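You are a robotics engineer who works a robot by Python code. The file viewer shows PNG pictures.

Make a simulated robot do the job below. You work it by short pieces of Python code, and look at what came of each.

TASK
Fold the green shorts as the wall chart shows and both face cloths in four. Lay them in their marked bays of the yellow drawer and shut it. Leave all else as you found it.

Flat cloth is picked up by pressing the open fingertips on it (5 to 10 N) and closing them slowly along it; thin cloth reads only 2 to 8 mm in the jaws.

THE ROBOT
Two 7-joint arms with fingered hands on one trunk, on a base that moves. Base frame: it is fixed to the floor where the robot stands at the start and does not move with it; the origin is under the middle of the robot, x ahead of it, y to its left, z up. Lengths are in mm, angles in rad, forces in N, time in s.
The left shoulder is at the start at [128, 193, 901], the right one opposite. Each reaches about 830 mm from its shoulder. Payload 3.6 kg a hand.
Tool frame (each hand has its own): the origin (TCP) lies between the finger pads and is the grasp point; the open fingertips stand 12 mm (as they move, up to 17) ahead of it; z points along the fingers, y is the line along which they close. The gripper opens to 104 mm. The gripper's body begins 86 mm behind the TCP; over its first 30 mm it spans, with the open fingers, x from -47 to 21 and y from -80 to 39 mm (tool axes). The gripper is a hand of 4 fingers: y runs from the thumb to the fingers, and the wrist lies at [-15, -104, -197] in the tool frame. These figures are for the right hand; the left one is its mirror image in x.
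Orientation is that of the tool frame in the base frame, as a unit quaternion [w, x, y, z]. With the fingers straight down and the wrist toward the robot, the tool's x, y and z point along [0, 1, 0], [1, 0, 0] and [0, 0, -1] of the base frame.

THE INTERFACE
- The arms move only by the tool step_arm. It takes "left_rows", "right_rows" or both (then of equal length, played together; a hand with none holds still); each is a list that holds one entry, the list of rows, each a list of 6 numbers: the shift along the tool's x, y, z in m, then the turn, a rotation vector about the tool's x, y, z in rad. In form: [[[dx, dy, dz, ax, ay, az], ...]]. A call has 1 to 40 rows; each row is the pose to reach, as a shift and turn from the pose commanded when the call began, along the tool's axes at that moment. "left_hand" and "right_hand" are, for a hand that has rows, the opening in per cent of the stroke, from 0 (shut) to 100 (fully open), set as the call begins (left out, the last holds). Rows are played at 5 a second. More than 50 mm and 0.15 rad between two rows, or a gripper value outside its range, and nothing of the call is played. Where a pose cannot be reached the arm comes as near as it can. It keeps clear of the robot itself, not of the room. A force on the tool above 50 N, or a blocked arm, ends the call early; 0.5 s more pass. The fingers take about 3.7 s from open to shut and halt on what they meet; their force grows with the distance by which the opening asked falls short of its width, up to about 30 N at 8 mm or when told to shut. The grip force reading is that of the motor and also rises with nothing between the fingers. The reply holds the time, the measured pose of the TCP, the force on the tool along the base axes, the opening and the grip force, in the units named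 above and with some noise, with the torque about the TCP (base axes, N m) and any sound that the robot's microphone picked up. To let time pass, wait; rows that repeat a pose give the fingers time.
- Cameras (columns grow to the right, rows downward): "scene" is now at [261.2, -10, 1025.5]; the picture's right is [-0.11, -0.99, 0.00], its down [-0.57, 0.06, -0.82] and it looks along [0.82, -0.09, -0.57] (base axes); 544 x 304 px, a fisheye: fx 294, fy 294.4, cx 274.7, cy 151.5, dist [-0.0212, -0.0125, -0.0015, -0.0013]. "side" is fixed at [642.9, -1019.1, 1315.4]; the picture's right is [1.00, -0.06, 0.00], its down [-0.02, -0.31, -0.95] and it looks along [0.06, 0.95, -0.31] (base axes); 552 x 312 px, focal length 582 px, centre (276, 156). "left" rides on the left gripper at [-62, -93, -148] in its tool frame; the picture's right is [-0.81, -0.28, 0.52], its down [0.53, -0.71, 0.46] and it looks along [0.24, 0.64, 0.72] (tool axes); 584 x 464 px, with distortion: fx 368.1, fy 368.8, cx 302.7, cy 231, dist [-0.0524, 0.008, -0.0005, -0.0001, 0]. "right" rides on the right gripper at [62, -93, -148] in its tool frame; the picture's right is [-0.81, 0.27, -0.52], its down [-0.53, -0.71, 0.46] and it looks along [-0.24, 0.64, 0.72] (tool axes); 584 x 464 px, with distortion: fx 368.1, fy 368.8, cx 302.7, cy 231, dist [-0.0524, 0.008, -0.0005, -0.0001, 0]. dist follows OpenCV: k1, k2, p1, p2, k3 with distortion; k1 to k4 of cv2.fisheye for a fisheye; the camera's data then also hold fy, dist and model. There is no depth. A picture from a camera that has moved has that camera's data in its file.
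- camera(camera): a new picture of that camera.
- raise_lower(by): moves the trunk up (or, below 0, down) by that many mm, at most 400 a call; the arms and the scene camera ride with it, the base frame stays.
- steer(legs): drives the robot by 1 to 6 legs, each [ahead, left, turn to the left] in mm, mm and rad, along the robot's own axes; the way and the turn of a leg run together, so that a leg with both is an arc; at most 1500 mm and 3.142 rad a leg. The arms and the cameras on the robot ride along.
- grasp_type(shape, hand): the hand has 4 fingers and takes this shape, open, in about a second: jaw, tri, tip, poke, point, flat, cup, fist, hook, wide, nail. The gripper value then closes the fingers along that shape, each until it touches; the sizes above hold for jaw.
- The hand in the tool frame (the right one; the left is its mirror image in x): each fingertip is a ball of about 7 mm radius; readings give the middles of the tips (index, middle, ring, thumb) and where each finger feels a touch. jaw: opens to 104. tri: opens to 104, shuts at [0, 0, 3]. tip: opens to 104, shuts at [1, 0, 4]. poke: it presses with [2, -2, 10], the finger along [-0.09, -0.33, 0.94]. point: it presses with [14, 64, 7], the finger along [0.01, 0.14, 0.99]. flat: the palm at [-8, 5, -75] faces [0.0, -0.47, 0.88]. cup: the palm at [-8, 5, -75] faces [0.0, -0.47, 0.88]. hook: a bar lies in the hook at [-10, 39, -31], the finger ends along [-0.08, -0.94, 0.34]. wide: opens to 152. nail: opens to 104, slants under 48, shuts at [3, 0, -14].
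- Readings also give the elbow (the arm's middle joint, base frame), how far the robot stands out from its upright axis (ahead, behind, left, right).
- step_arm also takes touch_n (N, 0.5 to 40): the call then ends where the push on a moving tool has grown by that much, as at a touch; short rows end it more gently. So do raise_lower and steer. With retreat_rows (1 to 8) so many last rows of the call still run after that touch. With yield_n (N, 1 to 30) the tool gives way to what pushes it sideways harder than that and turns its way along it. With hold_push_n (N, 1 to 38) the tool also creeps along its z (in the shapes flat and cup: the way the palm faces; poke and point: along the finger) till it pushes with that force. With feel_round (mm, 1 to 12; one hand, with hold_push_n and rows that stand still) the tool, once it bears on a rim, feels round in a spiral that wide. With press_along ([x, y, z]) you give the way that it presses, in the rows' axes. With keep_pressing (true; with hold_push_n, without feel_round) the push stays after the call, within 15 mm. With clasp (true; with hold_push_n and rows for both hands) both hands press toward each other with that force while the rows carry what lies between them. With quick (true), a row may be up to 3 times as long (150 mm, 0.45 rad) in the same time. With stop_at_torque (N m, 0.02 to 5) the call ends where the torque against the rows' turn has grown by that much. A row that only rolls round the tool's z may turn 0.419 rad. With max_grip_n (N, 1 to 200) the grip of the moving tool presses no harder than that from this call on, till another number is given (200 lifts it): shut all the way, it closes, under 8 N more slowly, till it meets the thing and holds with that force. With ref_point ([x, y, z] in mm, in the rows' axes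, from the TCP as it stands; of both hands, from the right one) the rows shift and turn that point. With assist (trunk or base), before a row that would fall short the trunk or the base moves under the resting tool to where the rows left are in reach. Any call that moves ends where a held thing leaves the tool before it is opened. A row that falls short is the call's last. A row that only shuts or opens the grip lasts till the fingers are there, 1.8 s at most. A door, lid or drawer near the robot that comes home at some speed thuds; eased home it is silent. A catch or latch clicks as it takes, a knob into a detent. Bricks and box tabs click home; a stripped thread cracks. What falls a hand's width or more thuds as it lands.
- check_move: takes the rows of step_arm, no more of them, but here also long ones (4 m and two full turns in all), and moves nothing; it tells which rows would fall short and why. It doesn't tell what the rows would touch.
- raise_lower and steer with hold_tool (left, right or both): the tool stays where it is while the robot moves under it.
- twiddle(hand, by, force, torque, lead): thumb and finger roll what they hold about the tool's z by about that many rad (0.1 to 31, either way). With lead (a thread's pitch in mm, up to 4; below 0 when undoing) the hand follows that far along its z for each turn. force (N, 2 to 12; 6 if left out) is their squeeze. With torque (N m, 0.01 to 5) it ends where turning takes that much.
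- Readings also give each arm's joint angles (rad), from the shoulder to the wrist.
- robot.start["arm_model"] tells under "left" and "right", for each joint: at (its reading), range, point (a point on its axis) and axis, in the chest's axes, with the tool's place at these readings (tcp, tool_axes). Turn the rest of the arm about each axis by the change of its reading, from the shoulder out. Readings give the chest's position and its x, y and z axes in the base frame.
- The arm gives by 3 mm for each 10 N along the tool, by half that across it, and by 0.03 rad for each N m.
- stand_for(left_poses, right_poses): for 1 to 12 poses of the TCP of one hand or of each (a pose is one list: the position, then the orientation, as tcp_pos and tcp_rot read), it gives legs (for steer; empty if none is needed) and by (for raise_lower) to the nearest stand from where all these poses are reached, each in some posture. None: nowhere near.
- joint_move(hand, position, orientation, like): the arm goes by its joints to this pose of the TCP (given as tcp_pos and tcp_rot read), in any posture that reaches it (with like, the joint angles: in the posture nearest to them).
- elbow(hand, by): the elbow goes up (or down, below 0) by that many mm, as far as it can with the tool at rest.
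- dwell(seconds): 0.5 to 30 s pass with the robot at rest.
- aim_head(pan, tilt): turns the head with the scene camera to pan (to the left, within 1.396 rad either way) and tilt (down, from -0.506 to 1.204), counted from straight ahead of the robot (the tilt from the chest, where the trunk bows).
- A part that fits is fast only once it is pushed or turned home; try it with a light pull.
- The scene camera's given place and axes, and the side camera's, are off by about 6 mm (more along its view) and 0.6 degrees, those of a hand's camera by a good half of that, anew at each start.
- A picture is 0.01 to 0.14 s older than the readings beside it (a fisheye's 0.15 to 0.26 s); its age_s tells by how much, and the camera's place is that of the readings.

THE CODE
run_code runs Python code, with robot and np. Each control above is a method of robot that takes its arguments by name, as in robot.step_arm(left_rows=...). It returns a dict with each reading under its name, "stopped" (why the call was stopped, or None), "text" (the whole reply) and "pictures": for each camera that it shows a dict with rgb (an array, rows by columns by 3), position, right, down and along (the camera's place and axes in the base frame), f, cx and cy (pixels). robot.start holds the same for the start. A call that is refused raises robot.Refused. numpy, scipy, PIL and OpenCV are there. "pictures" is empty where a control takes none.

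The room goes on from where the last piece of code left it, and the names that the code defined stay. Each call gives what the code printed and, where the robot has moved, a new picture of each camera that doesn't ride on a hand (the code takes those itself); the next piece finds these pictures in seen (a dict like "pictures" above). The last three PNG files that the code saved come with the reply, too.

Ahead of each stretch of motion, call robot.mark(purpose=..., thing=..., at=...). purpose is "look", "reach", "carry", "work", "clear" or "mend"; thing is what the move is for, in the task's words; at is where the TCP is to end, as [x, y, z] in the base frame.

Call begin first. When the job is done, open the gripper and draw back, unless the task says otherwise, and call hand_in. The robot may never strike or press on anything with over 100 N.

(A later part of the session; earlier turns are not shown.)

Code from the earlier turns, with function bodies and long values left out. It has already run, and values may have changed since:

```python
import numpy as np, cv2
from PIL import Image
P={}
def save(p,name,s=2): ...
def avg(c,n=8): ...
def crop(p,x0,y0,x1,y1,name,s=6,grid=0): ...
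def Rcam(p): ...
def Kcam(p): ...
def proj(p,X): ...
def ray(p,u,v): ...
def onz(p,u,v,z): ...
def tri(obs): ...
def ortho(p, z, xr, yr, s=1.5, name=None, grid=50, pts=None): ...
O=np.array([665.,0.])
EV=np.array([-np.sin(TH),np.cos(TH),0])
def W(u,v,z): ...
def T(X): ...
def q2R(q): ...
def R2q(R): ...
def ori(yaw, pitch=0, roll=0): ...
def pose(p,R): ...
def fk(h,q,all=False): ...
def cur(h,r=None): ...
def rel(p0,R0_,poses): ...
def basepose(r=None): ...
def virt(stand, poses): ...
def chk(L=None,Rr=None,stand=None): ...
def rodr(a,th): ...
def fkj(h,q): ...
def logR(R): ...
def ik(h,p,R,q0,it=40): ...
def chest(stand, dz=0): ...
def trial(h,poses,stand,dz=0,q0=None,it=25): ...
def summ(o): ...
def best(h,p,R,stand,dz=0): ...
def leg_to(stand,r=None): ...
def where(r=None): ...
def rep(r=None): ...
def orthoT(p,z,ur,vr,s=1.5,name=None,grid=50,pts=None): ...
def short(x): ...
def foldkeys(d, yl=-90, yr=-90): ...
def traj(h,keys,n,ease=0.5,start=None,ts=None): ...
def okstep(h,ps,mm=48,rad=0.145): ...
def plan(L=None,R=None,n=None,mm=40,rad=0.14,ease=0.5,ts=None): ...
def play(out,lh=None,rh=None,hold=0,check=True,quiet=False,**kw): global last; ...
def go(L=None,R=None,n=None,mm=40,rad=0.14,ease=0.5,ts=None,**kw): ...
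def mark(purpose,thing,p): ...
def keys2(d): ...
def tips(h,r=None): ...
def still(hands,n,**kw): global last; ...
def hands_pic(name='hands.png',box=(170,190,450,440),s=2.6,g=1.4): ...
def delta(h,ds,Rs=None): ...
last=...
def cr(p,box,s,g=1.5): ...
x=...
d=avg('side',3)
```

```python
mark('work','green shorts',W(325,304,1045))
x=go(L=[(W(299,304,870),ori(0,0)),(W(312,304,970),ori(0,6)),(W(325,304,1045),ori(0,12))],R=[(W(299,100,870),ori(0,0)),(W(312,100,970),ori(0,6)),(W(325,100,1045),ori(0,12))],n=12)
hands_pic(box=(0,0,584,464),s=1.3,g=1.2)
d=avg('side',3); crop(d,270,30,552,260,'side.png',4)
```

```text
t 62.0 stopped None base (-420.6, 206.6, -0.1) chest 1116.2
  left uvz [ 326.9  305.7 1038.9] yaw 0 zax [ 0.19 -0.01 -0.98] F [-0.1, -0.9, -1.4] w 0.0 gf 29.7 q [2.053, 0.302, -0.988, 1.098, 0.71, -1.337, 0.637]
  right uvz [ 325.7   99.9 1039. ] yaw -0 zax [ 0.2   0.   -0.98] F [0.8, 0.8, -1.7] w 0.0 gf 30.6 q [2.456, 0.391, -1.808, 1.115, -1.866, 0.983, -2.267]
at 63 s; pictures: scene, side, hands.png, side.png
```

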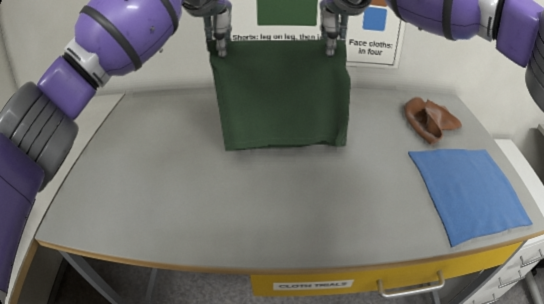

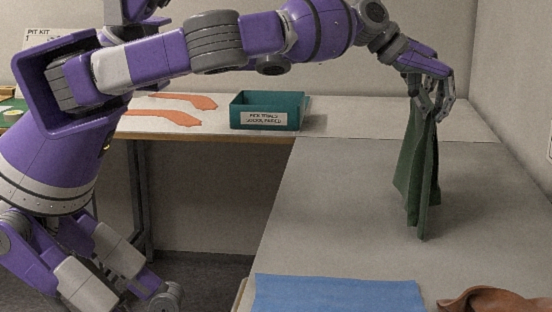

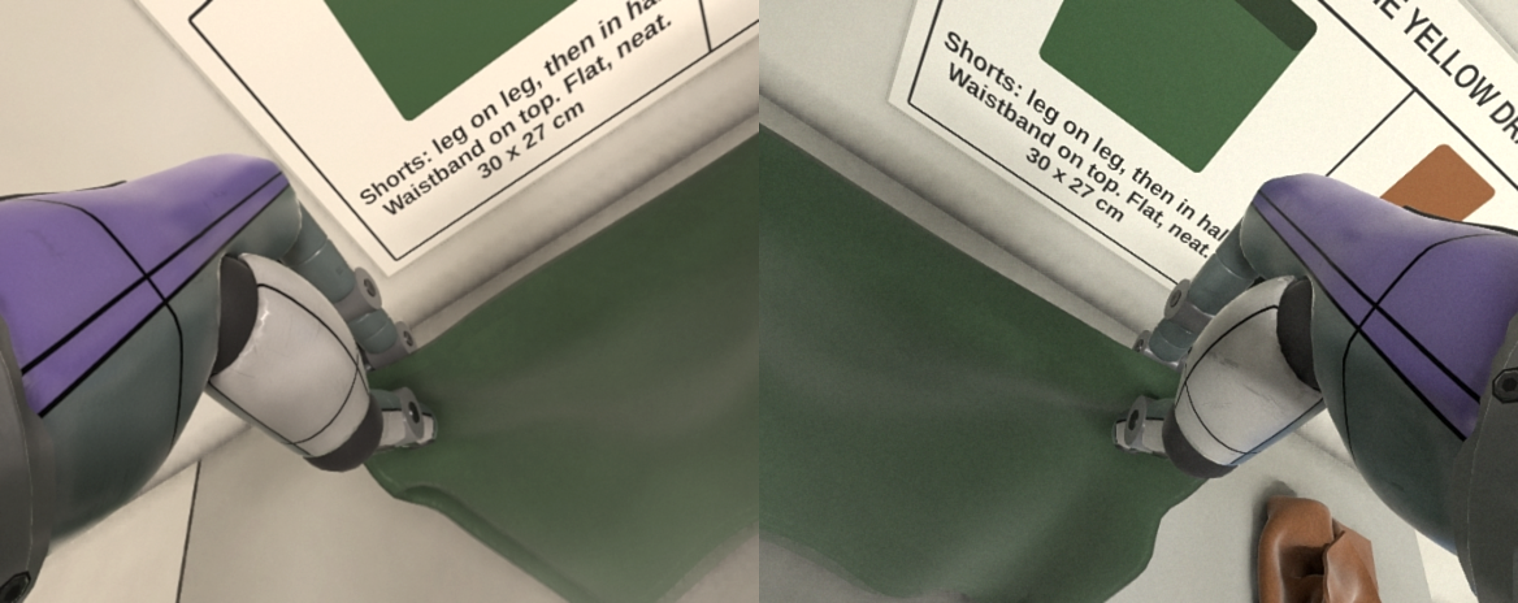

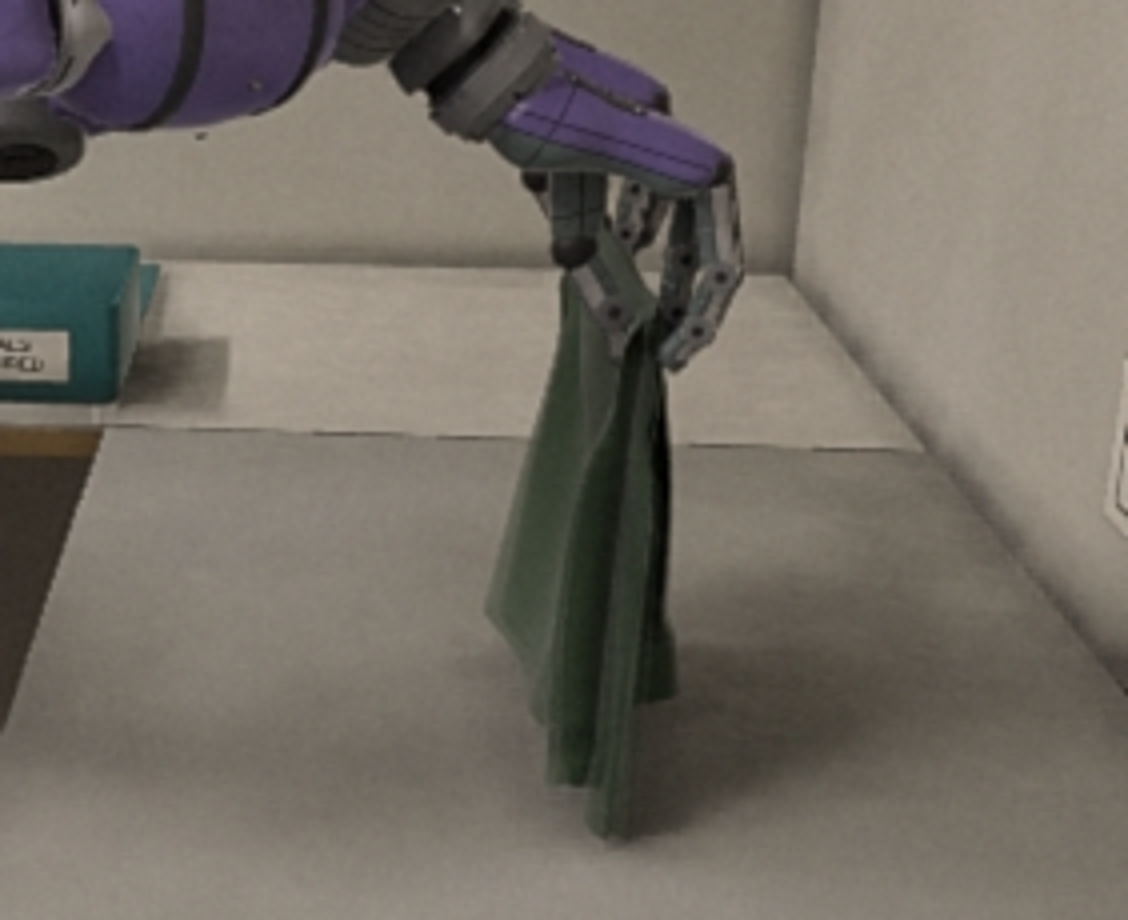

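```python
mark('work','green shorts',W(76,304,827))
ks=[(280,1020,14),(230,985,18),(150,905,25),(92,842,30),(76,827,30)]
x=go(L=[(W(u,304.5,z),ori(0,p)) for u,z,p in ks],R=[(W(u,99.5,z),ori(0,p)) for u,z,p in ks],n=19,ease=0.4)
hands_pic(box=(0,0,584,464),s=1.3,g=1.2)
d=avg('side',3); crop(d,230,130,500,260,'side.png',5)
```

```text
NOT PLAYED right hand would fall short: row 15, 16, 17, 18, 19 (row 15: joint 3, 5 at its end (1 is at the shoulder); short by 18.0 mm and 0.017 rad; another posture of the arm reaches the last pose; with assist the robot looks for a place from which the rows are in reach)
left fingertips at the last pose, as now bent (base frame): [[799.0, 280.0, 823.0], [802.0, 294.0, 823.0], [803.0, 313.0, 826.0], [784.0, 288.0, 815.0]]
right fingertips at the last pose, as now bent (base frame): [[764.0, 88.0, 824.0], [762.0, 70.0, 823.0], [755.0, 55.0, 826.0], [747.0, 84.0, 816.0]]
at 64 s; pictures: scene, side, hands.png, side.png
```

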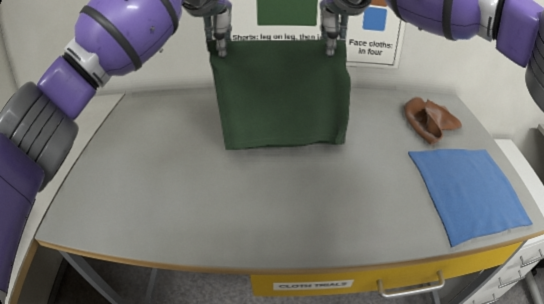

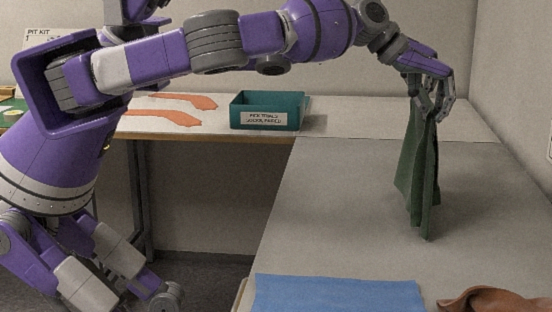

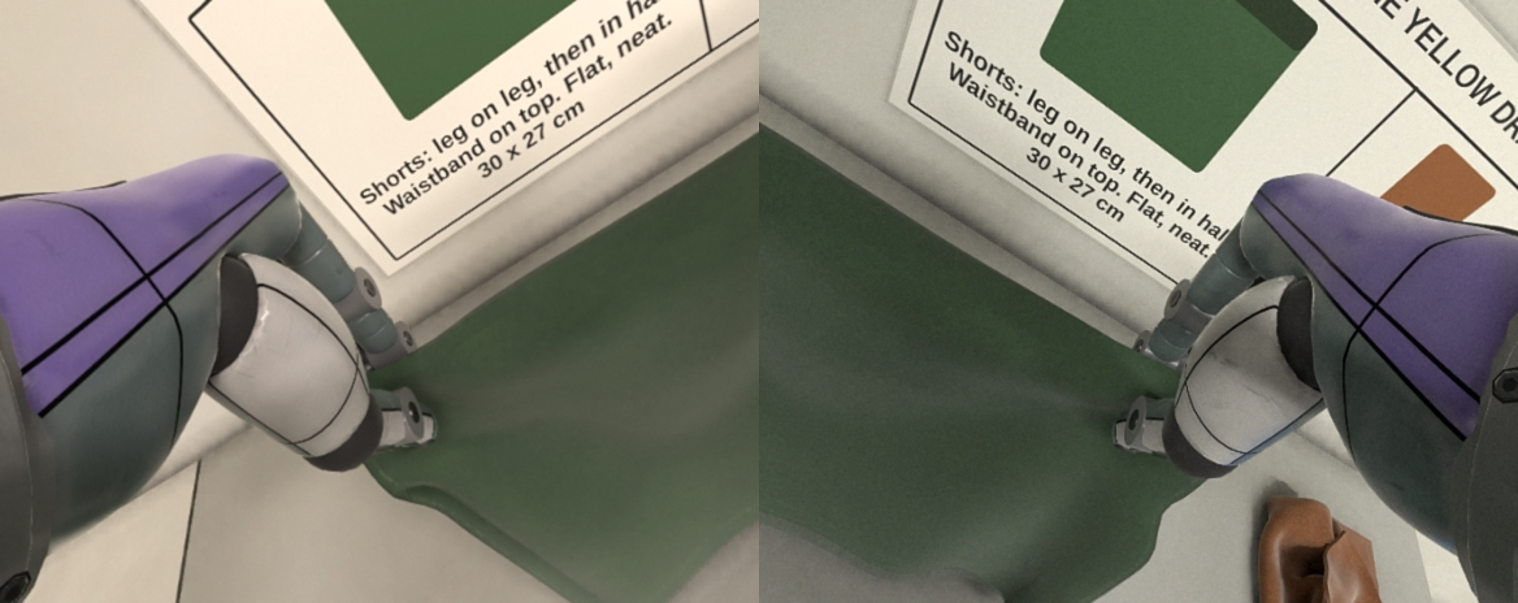

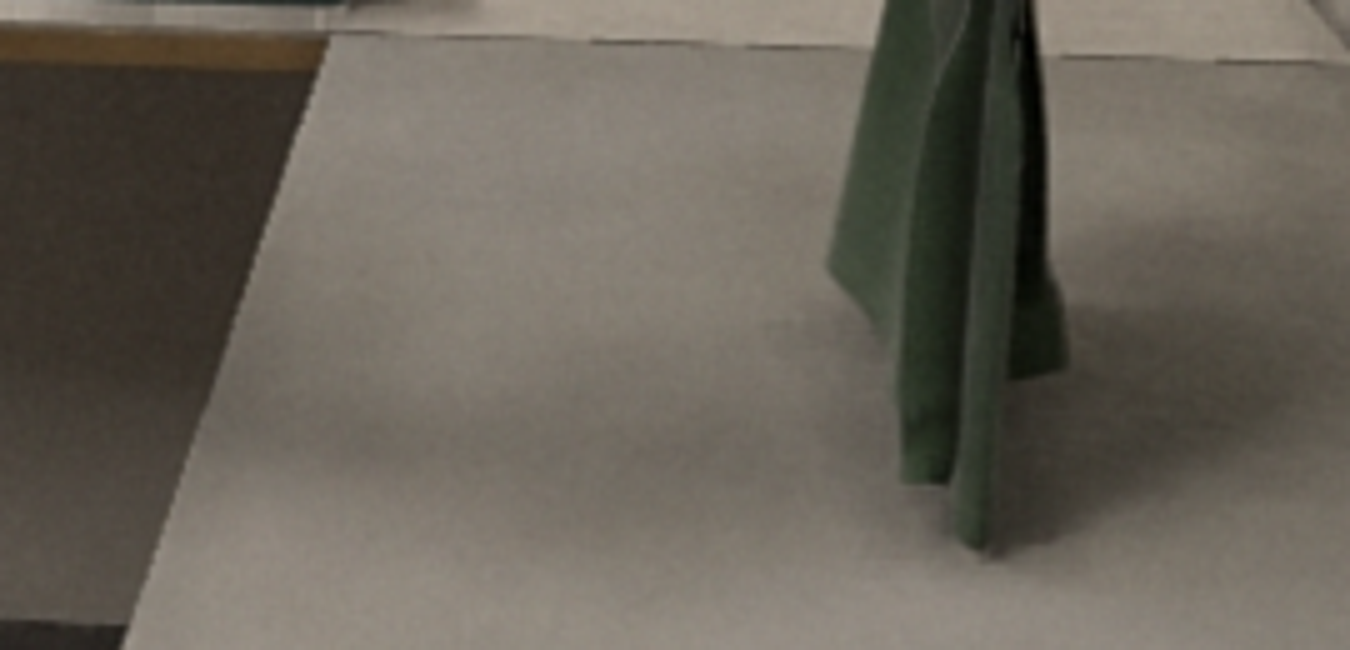

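```python
def test(out):
    a={h+'_rows':[rel(*cur(h),ps)] for h,ps in out.items()}
    return short(robot.check_move(**a))
for pe in (22,18,14,10,5):
    ks=[(280,1020,12),(230,985,12+(pe-12)*.3),(150,905,12+(pe-12)*.7),(92,842,pe),(76,825,pe),(40,835,pe),(10,880,pe)]
    print(pe,test(plan(L=[(W(u,304.5,z),ori(0,p)) for u,z,p in ks],R=[(W(u,99.5,z),ori(0,p)) for u,z,p in ks],n=22)))
```

```text
22 left hand would fall short: row 20, 21, 22 (row 20: joint 4 at its end (1 is at the shoulder); short by 9.0 mm and 0.0 rad; the last pose is in reach with the trunk moved by 50.0 mm; with assist the | right hand would fall short: row 16, 17, 18, 19, 20, 21, 22 (row 16: joint 3, 5 at its end (1 is at the shoulder); short by 22.0 mm and 0.0 rad; the last pose is in reach with the trunk moved by 100.
18 left hand would fall short: row 20, 21, 22 (row 20: joint 4 at its end (1 is at the shoulder); short by 6.0 mm and 0.0 rad; the last pose is in reach with the trunk moved by 50.0 mm; with assist the | right hand would fall short: row 20, 21, 22 (row 20: joint 4, 5 at its end (1 is at the shoulder); short by 10.0 mm and 0.0 rad; the last pose is in reach with the trunk moved by 50.0 mm; with assist
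14 left hand would fall short: row 21, 22 (row 21: joint 4 at its end (1 is at the shoulder); short by 13.0 mm and 0.0 rad; the last pose is in reach with the trunk moved by 50.0 mm; with assist the ro | right hand would fall short: row 20, 21, 22 (row 20: joint 4 at its end (1 is at the shoulder); short by 4.0 mm and 0.0 rad; the last pose is in reach with the trunk moved by 50.0 mm; with assist the
10 left hand would fall short: row 22 (row 22: joint 4 at its end (1 is at the shoulder); short by 14.0 mm and 0.0 rad; the last pose is in reach with the trunk moved by 50.0 mm; with assist the robot  | right hand would fall short: row 21, 22 (row 21: joint 4 at its end (1 is at the shoulder); short by 7.0 mm and 0.0 rad; the last pose is in reach with the trunk moved by 50.0 mm; with assist the rob
5 OK
at 66 s; pictures: scene, side
```

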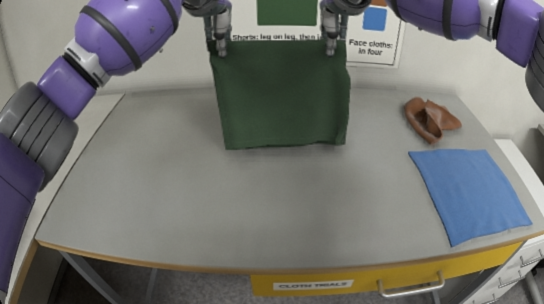

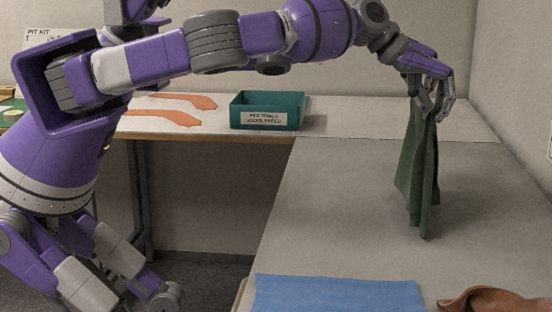

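```python
mark('work','green shorts',W(80,304,825))
ks=[(280,1020,12),(230,985,12),(152,905,12),(96,842,12),(80,825,12)]
x=go(L=[(W(u,304.5,z),ori(0,p)) for u,z,p in ks],R=[(W(u,99.5,z),ori(0,p)) for u,z,p in ks],n=19,ease=0.4)
hands_pic(box=(0,0,584,464),s=1.3,g=1.2)
d=avg('side',3); crop(d,230,130,500,260,'side.png',5)
```

```text
t 70.4 stopped None base (-420.6, 206.6, -0.1) chest 1115.6
  left uvz [ 81.3 305.  826.4] yaw 0 zax [ 0.22  0.   -0.98] F [-0.2, -1.4, 4.9] w 0.0 gf 29.5 q [1.424, 0.752, -1.197, 2.264, 0.246, -1.55, 1.288]
  right uvz [ 80.4  99.4 825.7] yaw 0 zax [ 0.21 -0.   -0.98] F [2.0, 1.3, 2.3] w 0.0 gf 30.3 q [2.215, 0.75, -2.08, 2.272, -2.73, 1.316, -1.286]
at 70 s; pictures: scene, side, hands.png, side.png
```

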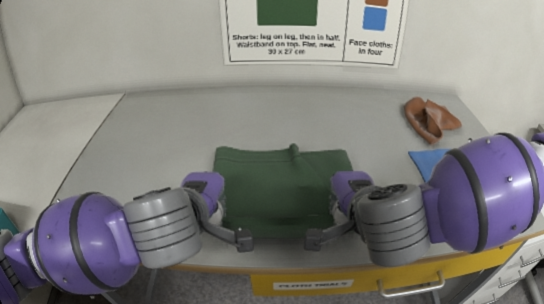

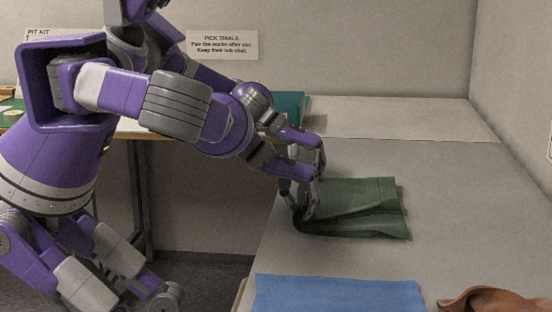

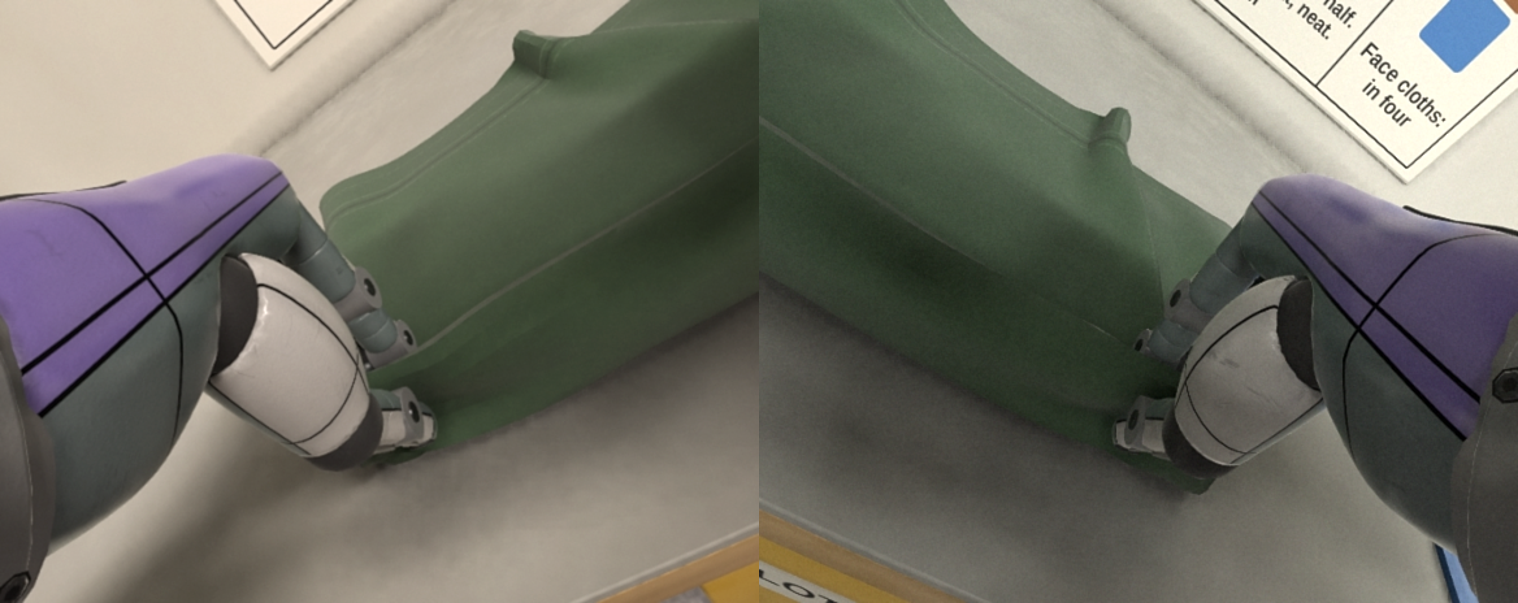

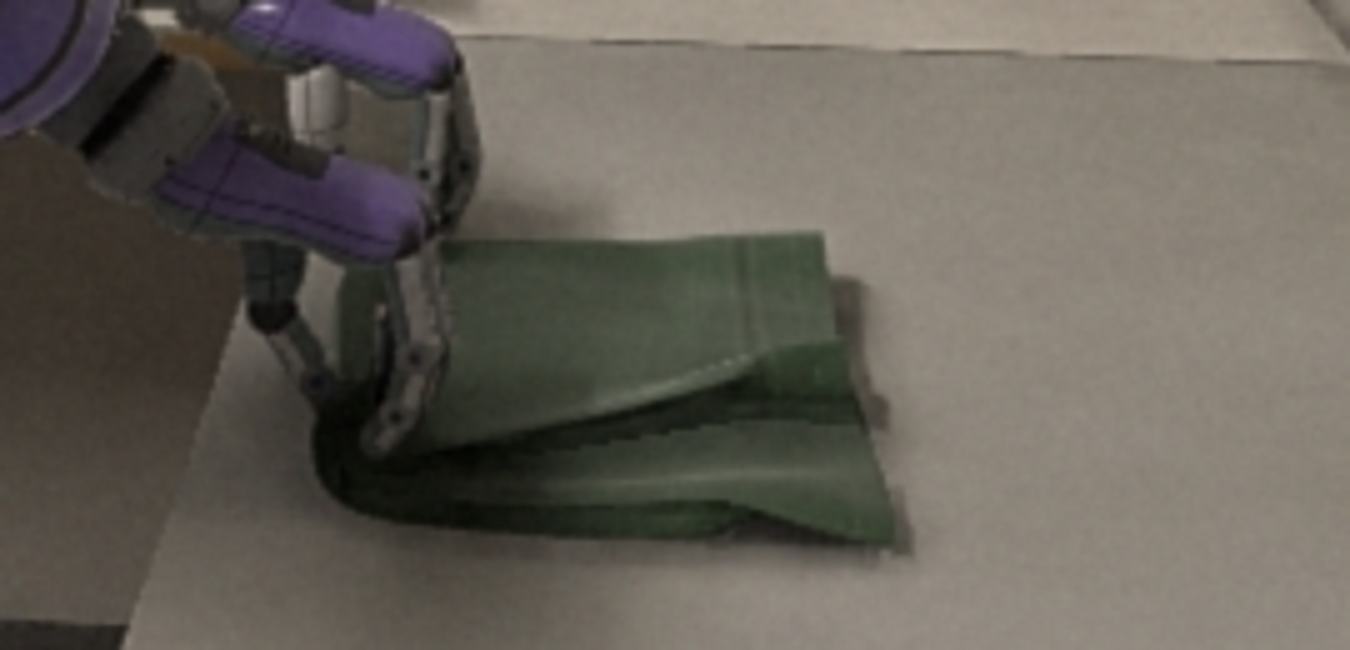

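```python
mark('clear','green shorts',W(110,440,930))
def rel_keys(h,sv):
    p,R=cur(h); t=T(p); out=[]
    for i in range(6): out.append((W(t[0]-2.3*(i+1),t[1],t[2]+0.8*(i+1)),ori(0,12-1.0*(i+1))))
    for i in range(3): out.append((W(t[0]-14-9*(i+1),t[1],t[2]+5+4*(i+1)),ori(0,5-i)))
    tail=traj(h,[(W(t[0]-40,t[1]+sv*0.15,t[2]+60),ori(0,3)),(W(110,t[1]+sv,930),ori(0,5))],9,start=out[-1])
    return out+tail
x=play({'left':rel_keys('left',135),'right':rel_keys('right',-135)},lh=40,rh=40)
p=avg('scene',4); P['s6']=p
orthoT(p,812,(-30,400),(-30,420),2.2,'o1.png')
hands_pic(box=(0,0,584,464),s=1.3,g=1.2)
d=avg('side',6); crop(d,260,160,440,260,'side.png',8)
```

```text
t 74.4 stopped None base (-420.6, 206.6, -0.1) chest 1117.2
  left uvz [110.2 440.3 928.2] yaw -0 zax [ 0.08  0.   -1.  ] F [-0.2, 0.0, -0.2] w 42.2 gf 0.1 q [1.573, 1.087, -0.867, 2.159, 0.878, -1.428, 0.915]
  right uvz [111.1 -35.9 929.4] yaw 0 zax [ 0.08  0.   -1.  ] F [0.2, 0.3, -0.3] w 43.5 gf 0.1 q [2.548, 1.176, -2.016, 2.145, -2.129, 1.047, -1.993]
at 74 s; pictures: scene, side, o1.png, hands.png, side.png
```

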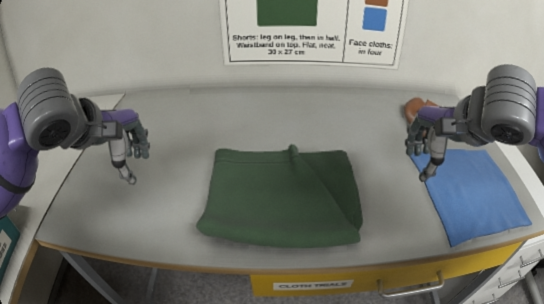

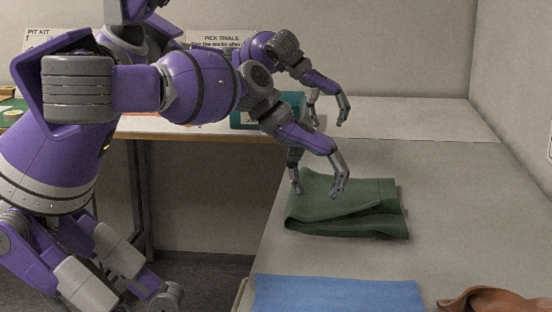

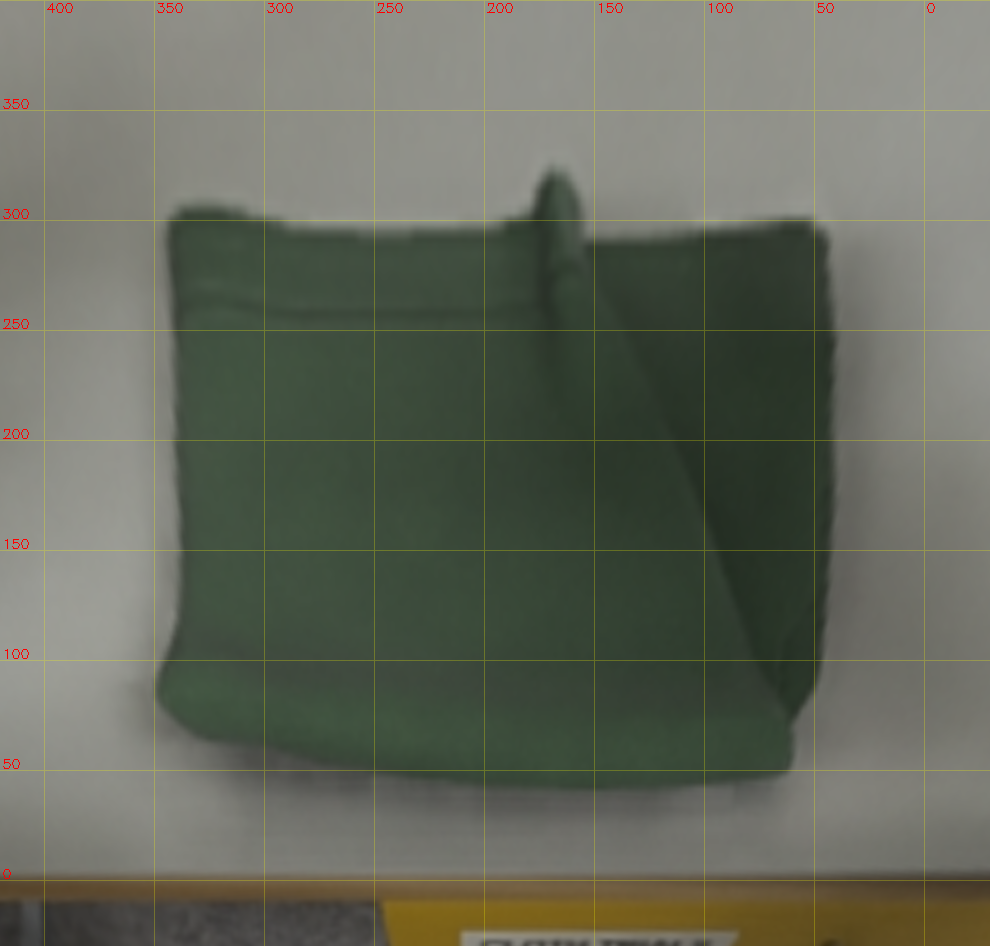

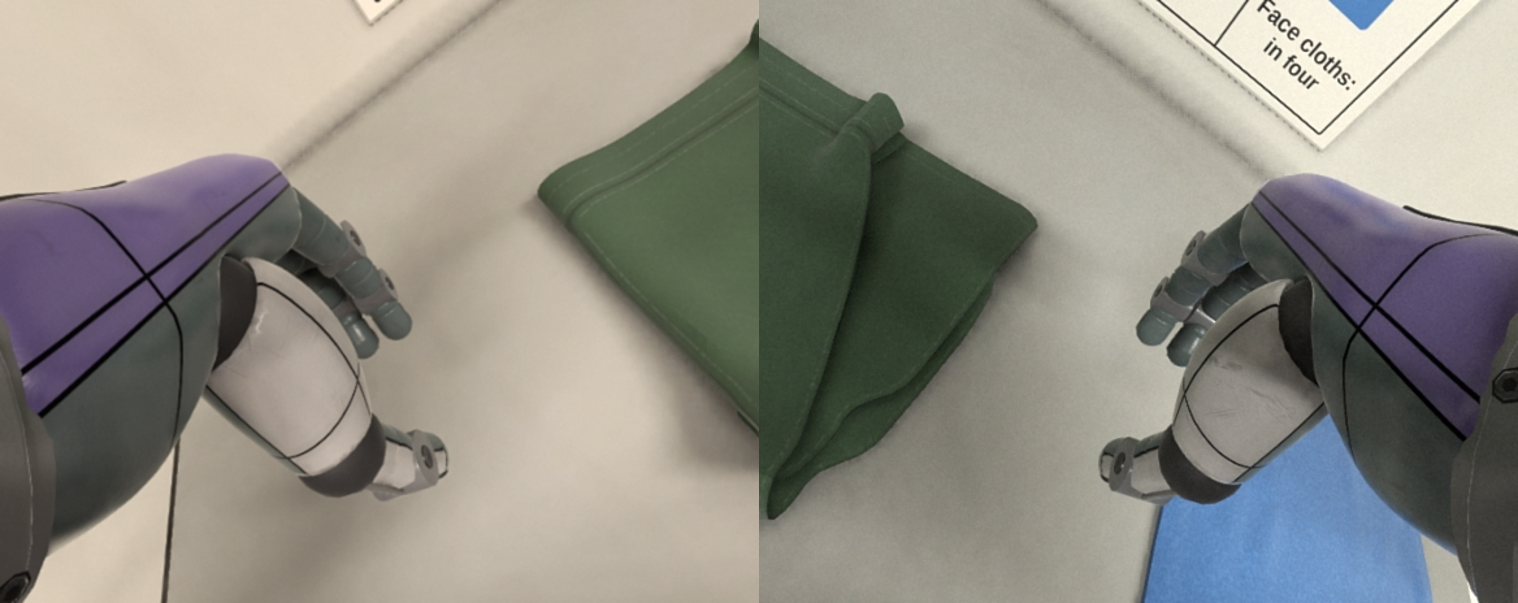

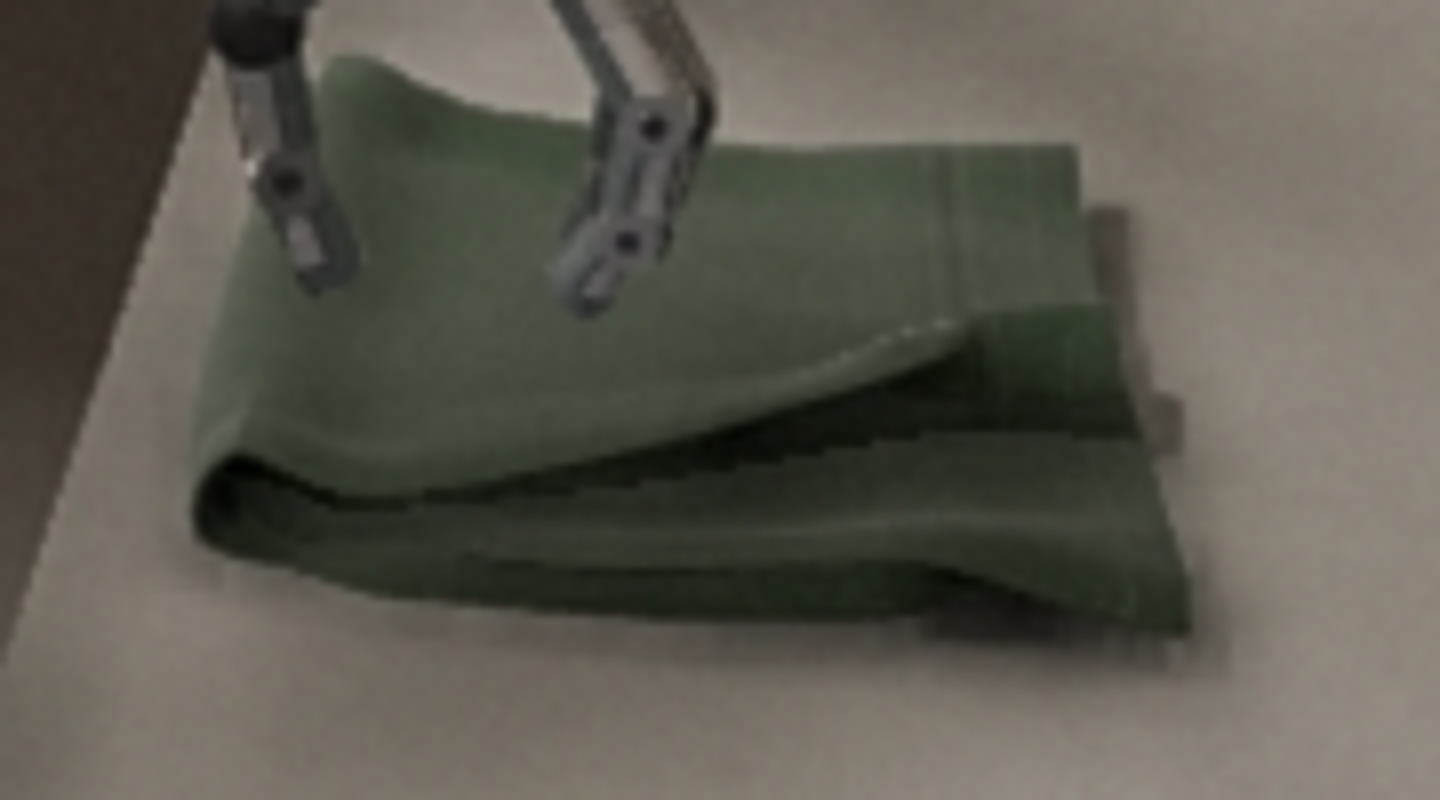

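```python
p=avg('scene',8); P['s6']=p; P['r']=avg('right',6); P['l']=avg('left',6); P['d6']=d
Image.fromarray(cr(p,(185,135,375,255),7,1.5)).save('z.png')
Image.fromarray(cr(P['r'],(0,40,240,420),3.2,1.8)).save('z2.png')
x=tri([(P['r'],92,71.5),(d,398.75,198.1),(p,293,144.5)]); print('curl top',T(x[0]),x[1])
x=tri([(P['l'],538/1.3,190/1.3),(d,260+1075/8,160+146/8),(p,215,151)]); print('waist centre corner',T(x[0]),x[1])
x=tri([(P['r'],(1037-759)/1.3,225/1.3),(d,260+1188/8,160+632/8),(p,347,154)]); print('hem corner',T(x[0]),x[1])
for v in (320,335): 
    dd=ray(d,260+350/8,160+55/8); o=d['position']; t=(v-(o-np.r_[O,0])@EV)/(dd@EV); print('left fold top',T(o+t*dd))
for px in ((235,452),(195,510),(240,558)):
    dd=ray(d,260+px[0]/8,160+px[1]/8); o=d['position']; t=(62-(o-np.r_[O,0])@EV)/(dd@EV); print('right fold',T(o+t*dd))
```

```text
curl top [277.6 170.5 840.6] [7.8, 4.8, 3.9]
waist centre corner [280.6 337.5 824.2] [6.1, 5.2, 2.9]
hem corner [288.8  41.7 806.9] [6.1, 5.1, 1.6]
left fold top [ 66.5 320.  853.5]
left fold top [ 65.5 335.  848.2]
right fold [ 57.7  62.  836.7]
right fold [ 47.7  62.  820.2]
right fold [ 59.2  62.  807.6]
at 74 s; pictures: z.png, z2.png
```

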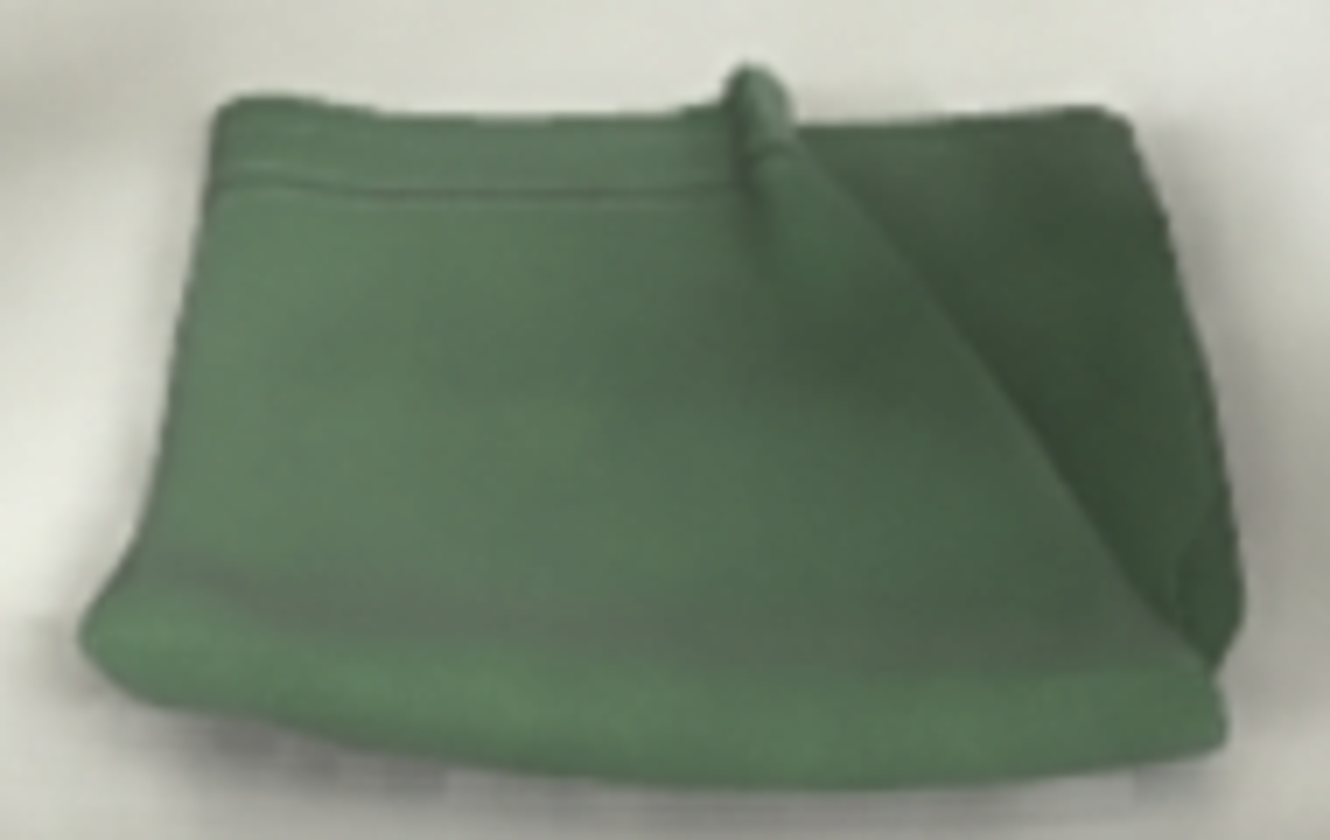

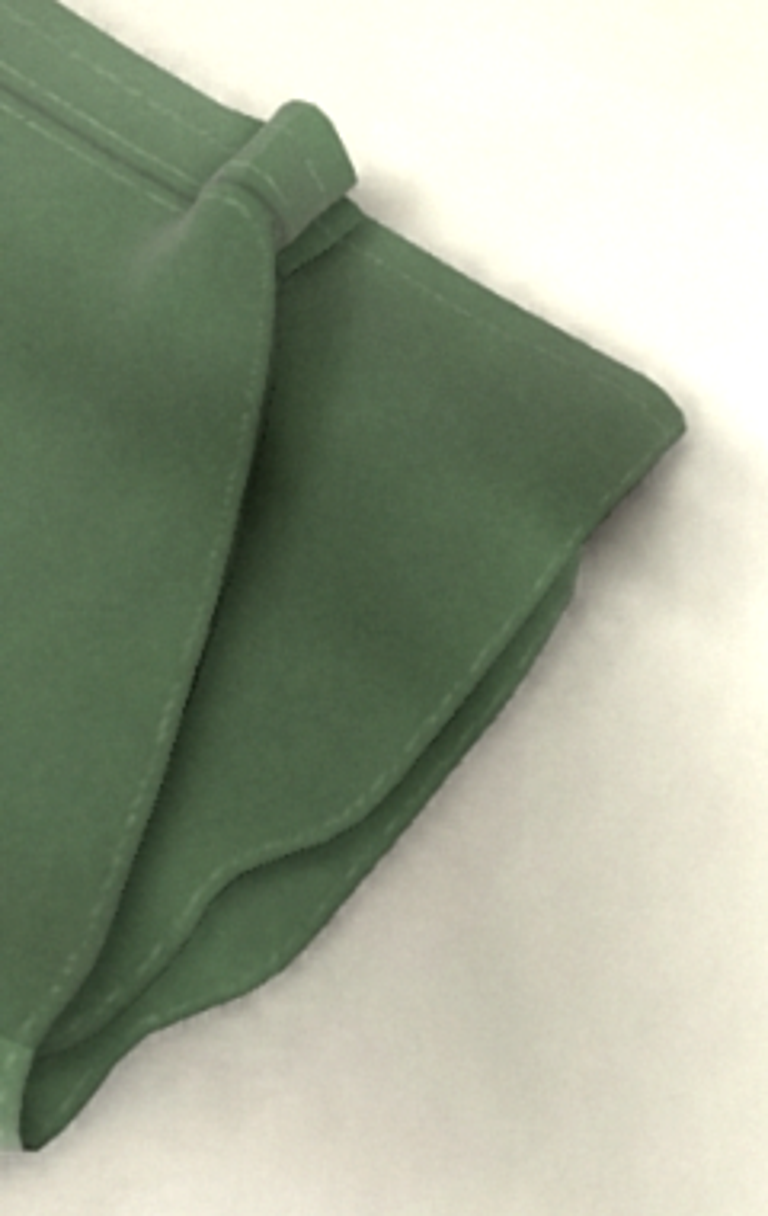

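```python
mark('work','green shorts',W(260,125,821))
x=go(R=[(W(215,120,900),ori(0,2)),(W(260,212,860),ori(0,0)),(W(260,215,823),ori(0,0))],rh=8,n=13)
x=go(R=[(W(260,165,821.5),ori(0,0))],n=6,ease=0.3)
d=avg('side',3); P['r']=avg('right',2)
a=cr(d,(260,160,440,260),4,1.3); b=cr(P['r'],(150,220,450,420),2,1.4)
Image.fromarray(np.hstack([a,b])).save('z.png')
```

```text
t 77.5 stopped None base (-420.6, 206.6, -0.1) chest 1117.1
  left uvz [109.9 440.  927.7] yaw -0 zax [ 0.08  0.   -1.  ] F [-0.4, 0.1, 0.2] w 42.2 gf 0.1 q [1.571, 1.087, -0.869, 2.162, 0.873, -1.428, 0.918]
  right uvz [261.  212.9 821.7] yaw -1 zax [ 0.   -0.01 -1.  ] F [-0.2, 0.5, 0.9] w 7.5 gf 0.0 q [2.162, 0.152, -1.946, 1.133, -2.035, 0.953, -1.883]
t 79.1 stopped None base (-420.6, 206.6, -0.1) chest 1117.1
  left uvz [109.9 440.2 927.6] yaw -0 zax [ 0.08  0.   -1.  ] F [-0.3, 0.0, 0.2] w 42.2 gf 0.0 q [1.571, 1.087, -0.869, 2.162, 0.873, -1.428, 0.918]
  right uvz [260.3 165.9 821.2] yaw 0 zax [ 0.  0. -1.] F [0.1, 0.9, 1.5] w 7.4 gf 0.0 q [2.178, 0.291, -1.957, 1.244, -2.056, 0.911, -1.902]
at 79 s; pictures: scene, side, z.png
```

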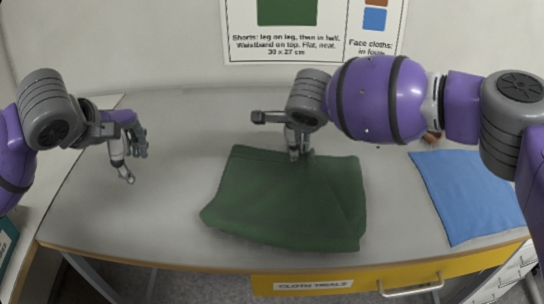

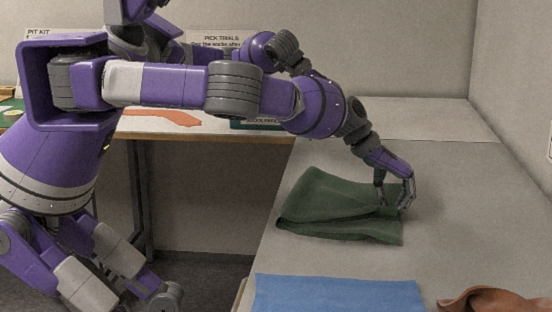

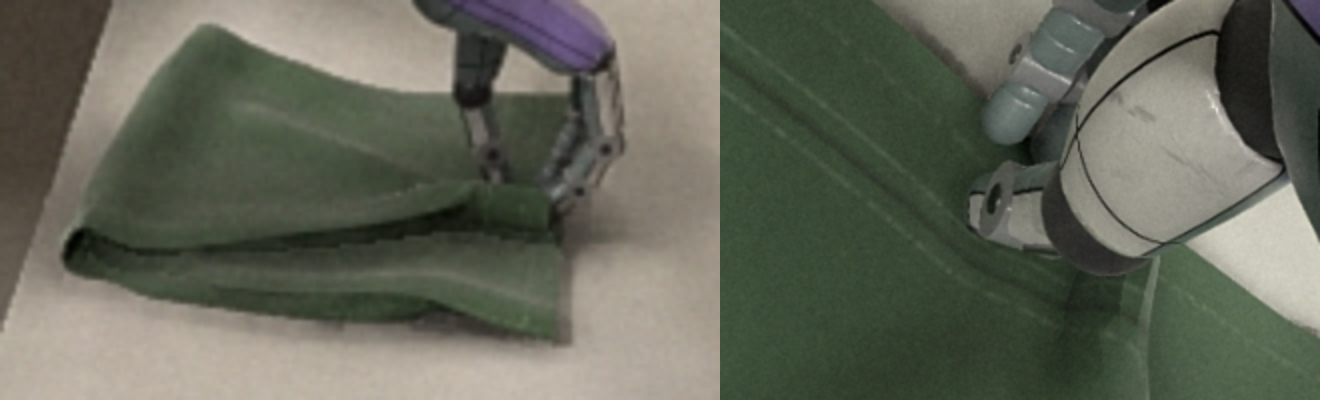

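```python
p=avg('scene',4); P['s7']=p
orthoT(p,815,(-30,400),(-30,420),2.2,'o1.png',pts=tips('right'))
for y in (-45,-70,-90):
    print(y,test(plan(L=[(W(230,340,900),ori(y*0.7)),(W(262,285,860),ori(y)),(W(262,285,818),ori(y))],n=20)))
```

```text
-45 OK
-70 OK
-90 left hand would fall short: row 17, 18, 19, 20 (row 17: the arm is stretched; short by 10.0 mm and 0.07 rad; the last pose is in reach with the trunk moved by -100.0 mm; with assist the robot looks
at 79 s; pictures: scene, side, o1.png
```

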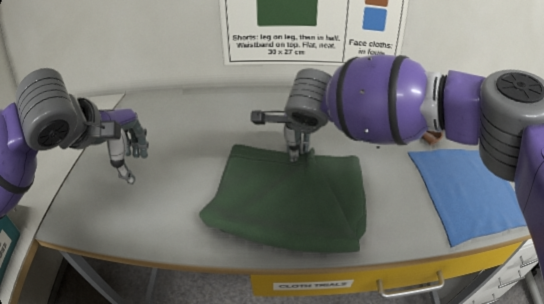

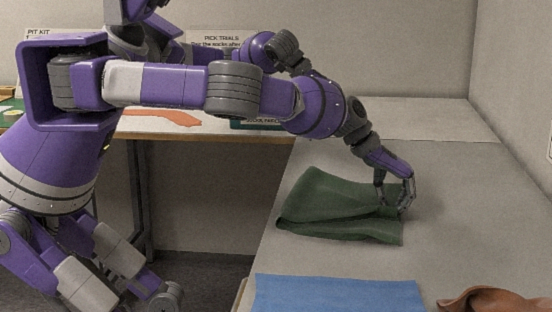

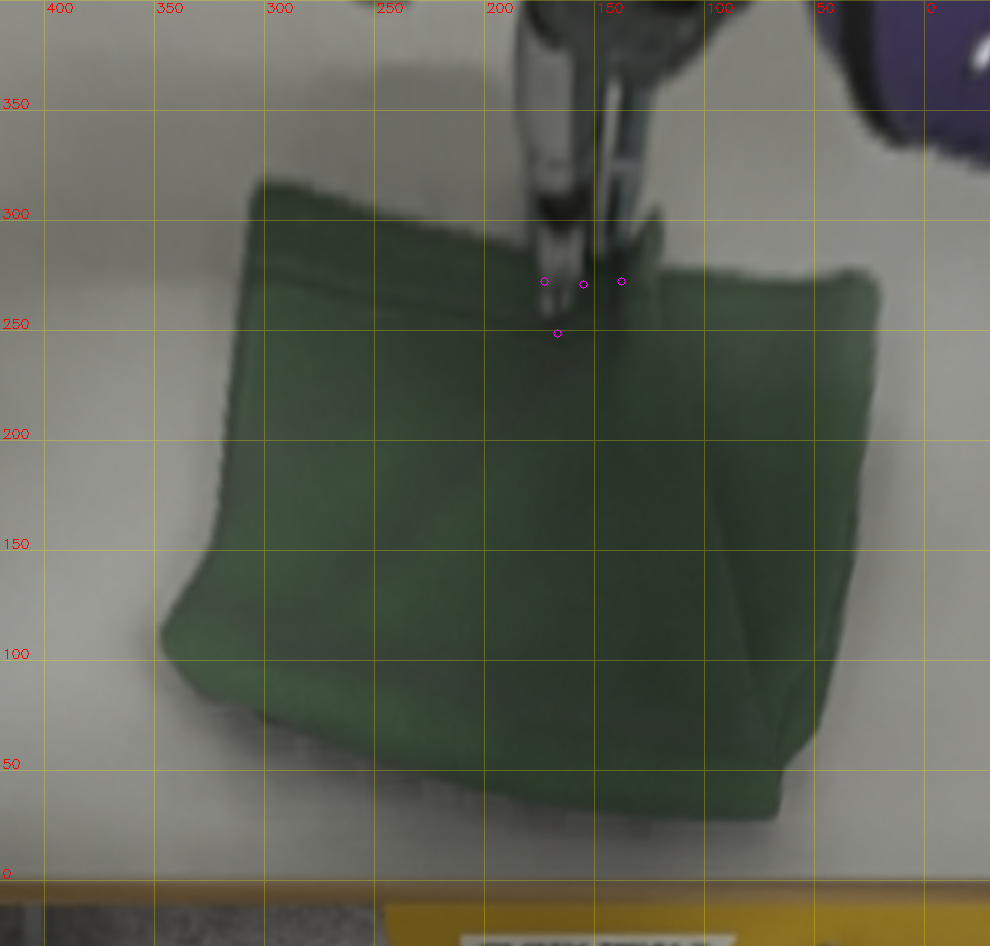

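```python
mark('mend','green shorts',W(268,272,820))
x=go(L=[(W(225,330,900),ori(-45)),(W(268,272,855),ori(-65)),(W(268,272,828),ori(-65))],lh=10,n=13)
if x:
    still(['left'],6,hold_push_n=7,keep_pressing=True)
    mark('work','green shorts',W(249,80,821))
    x=go(R=[(W(249,80,821),ori(0,0))],n=10,ease=0.3)
    d=avg('side',3); P['r']=avg('right',2)
    a=cr(d,(260,160,440,260),4,1.3); b=cr(P['r'],(100,220,450,420),2,1.4)
    Image.fromarray(np.hstack([a,b])).save('z.png')
```

```text
t 82.3 stopped None base (-420.6, 206.6, -0.1) chest 1117.1
  left uvz [268.1 272.4 828.3] yaw -65 zax [ 0.  0. -1.] F [0.0, -0.1, 0.3] w 9.9 gf 0.1 q [1.803, 0.223, -0.939, 0.689, 1.417, -1.203, -0.871]
  right uvz [260.4 165.8 821.3] yaw 0 zax [ 0.  0. -1.] F [0.0, 0.9, 1.2] w 7.6 gf 0.0 q [2.178, 0.291, -1.957, 1.244, -2.054, 0.911, -1.902]
t 84.0 stopped None base (-420.6, 206.6, -0.1) chest 1117.1
  left uvz [268.6 272.  819.5] yaw -65 zax [ 0.  0. -1.] F [-0.6, -0.3, 5.2] w 10.8 gf 0.0 q [1.792, 0.213, -0.934, 0.663, 1.417, -1.187, -0.894]
  right uvz [260.1 165.7 821.4] yaw -0 zax [ 0.  0. -1.] F [0.2, 1.3, 0.9] w 9.2 gf 0.1 q [2.178, 0.291, -1.957, 1.243, -2.054, 0.911, -1.902]
t 87.3 stopped None base (-420.6, 206.6, -0.1) chest 1116.7
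  left uvz [268.8 272.1 818.9] yaw -65 zax [ 0. -0. -1.] F [-0.2, 0.6, 6.7] w 12.0 gf 0.1 q [1.792, 0.213, -0.934, 0.663, 1.417, -1.187, -0.894]
  right uvz [249.6  79.5 821.3] yaw -0 zax [-0.  0. -1.] F [0.0, 0.4, -0.4] w 10.3 gf 0.0 q [2.222, 0.517, -2.004, 1.396, -2.054, 0.843, -1.962]
at 87 s; pictures: scene, side, z.png
```

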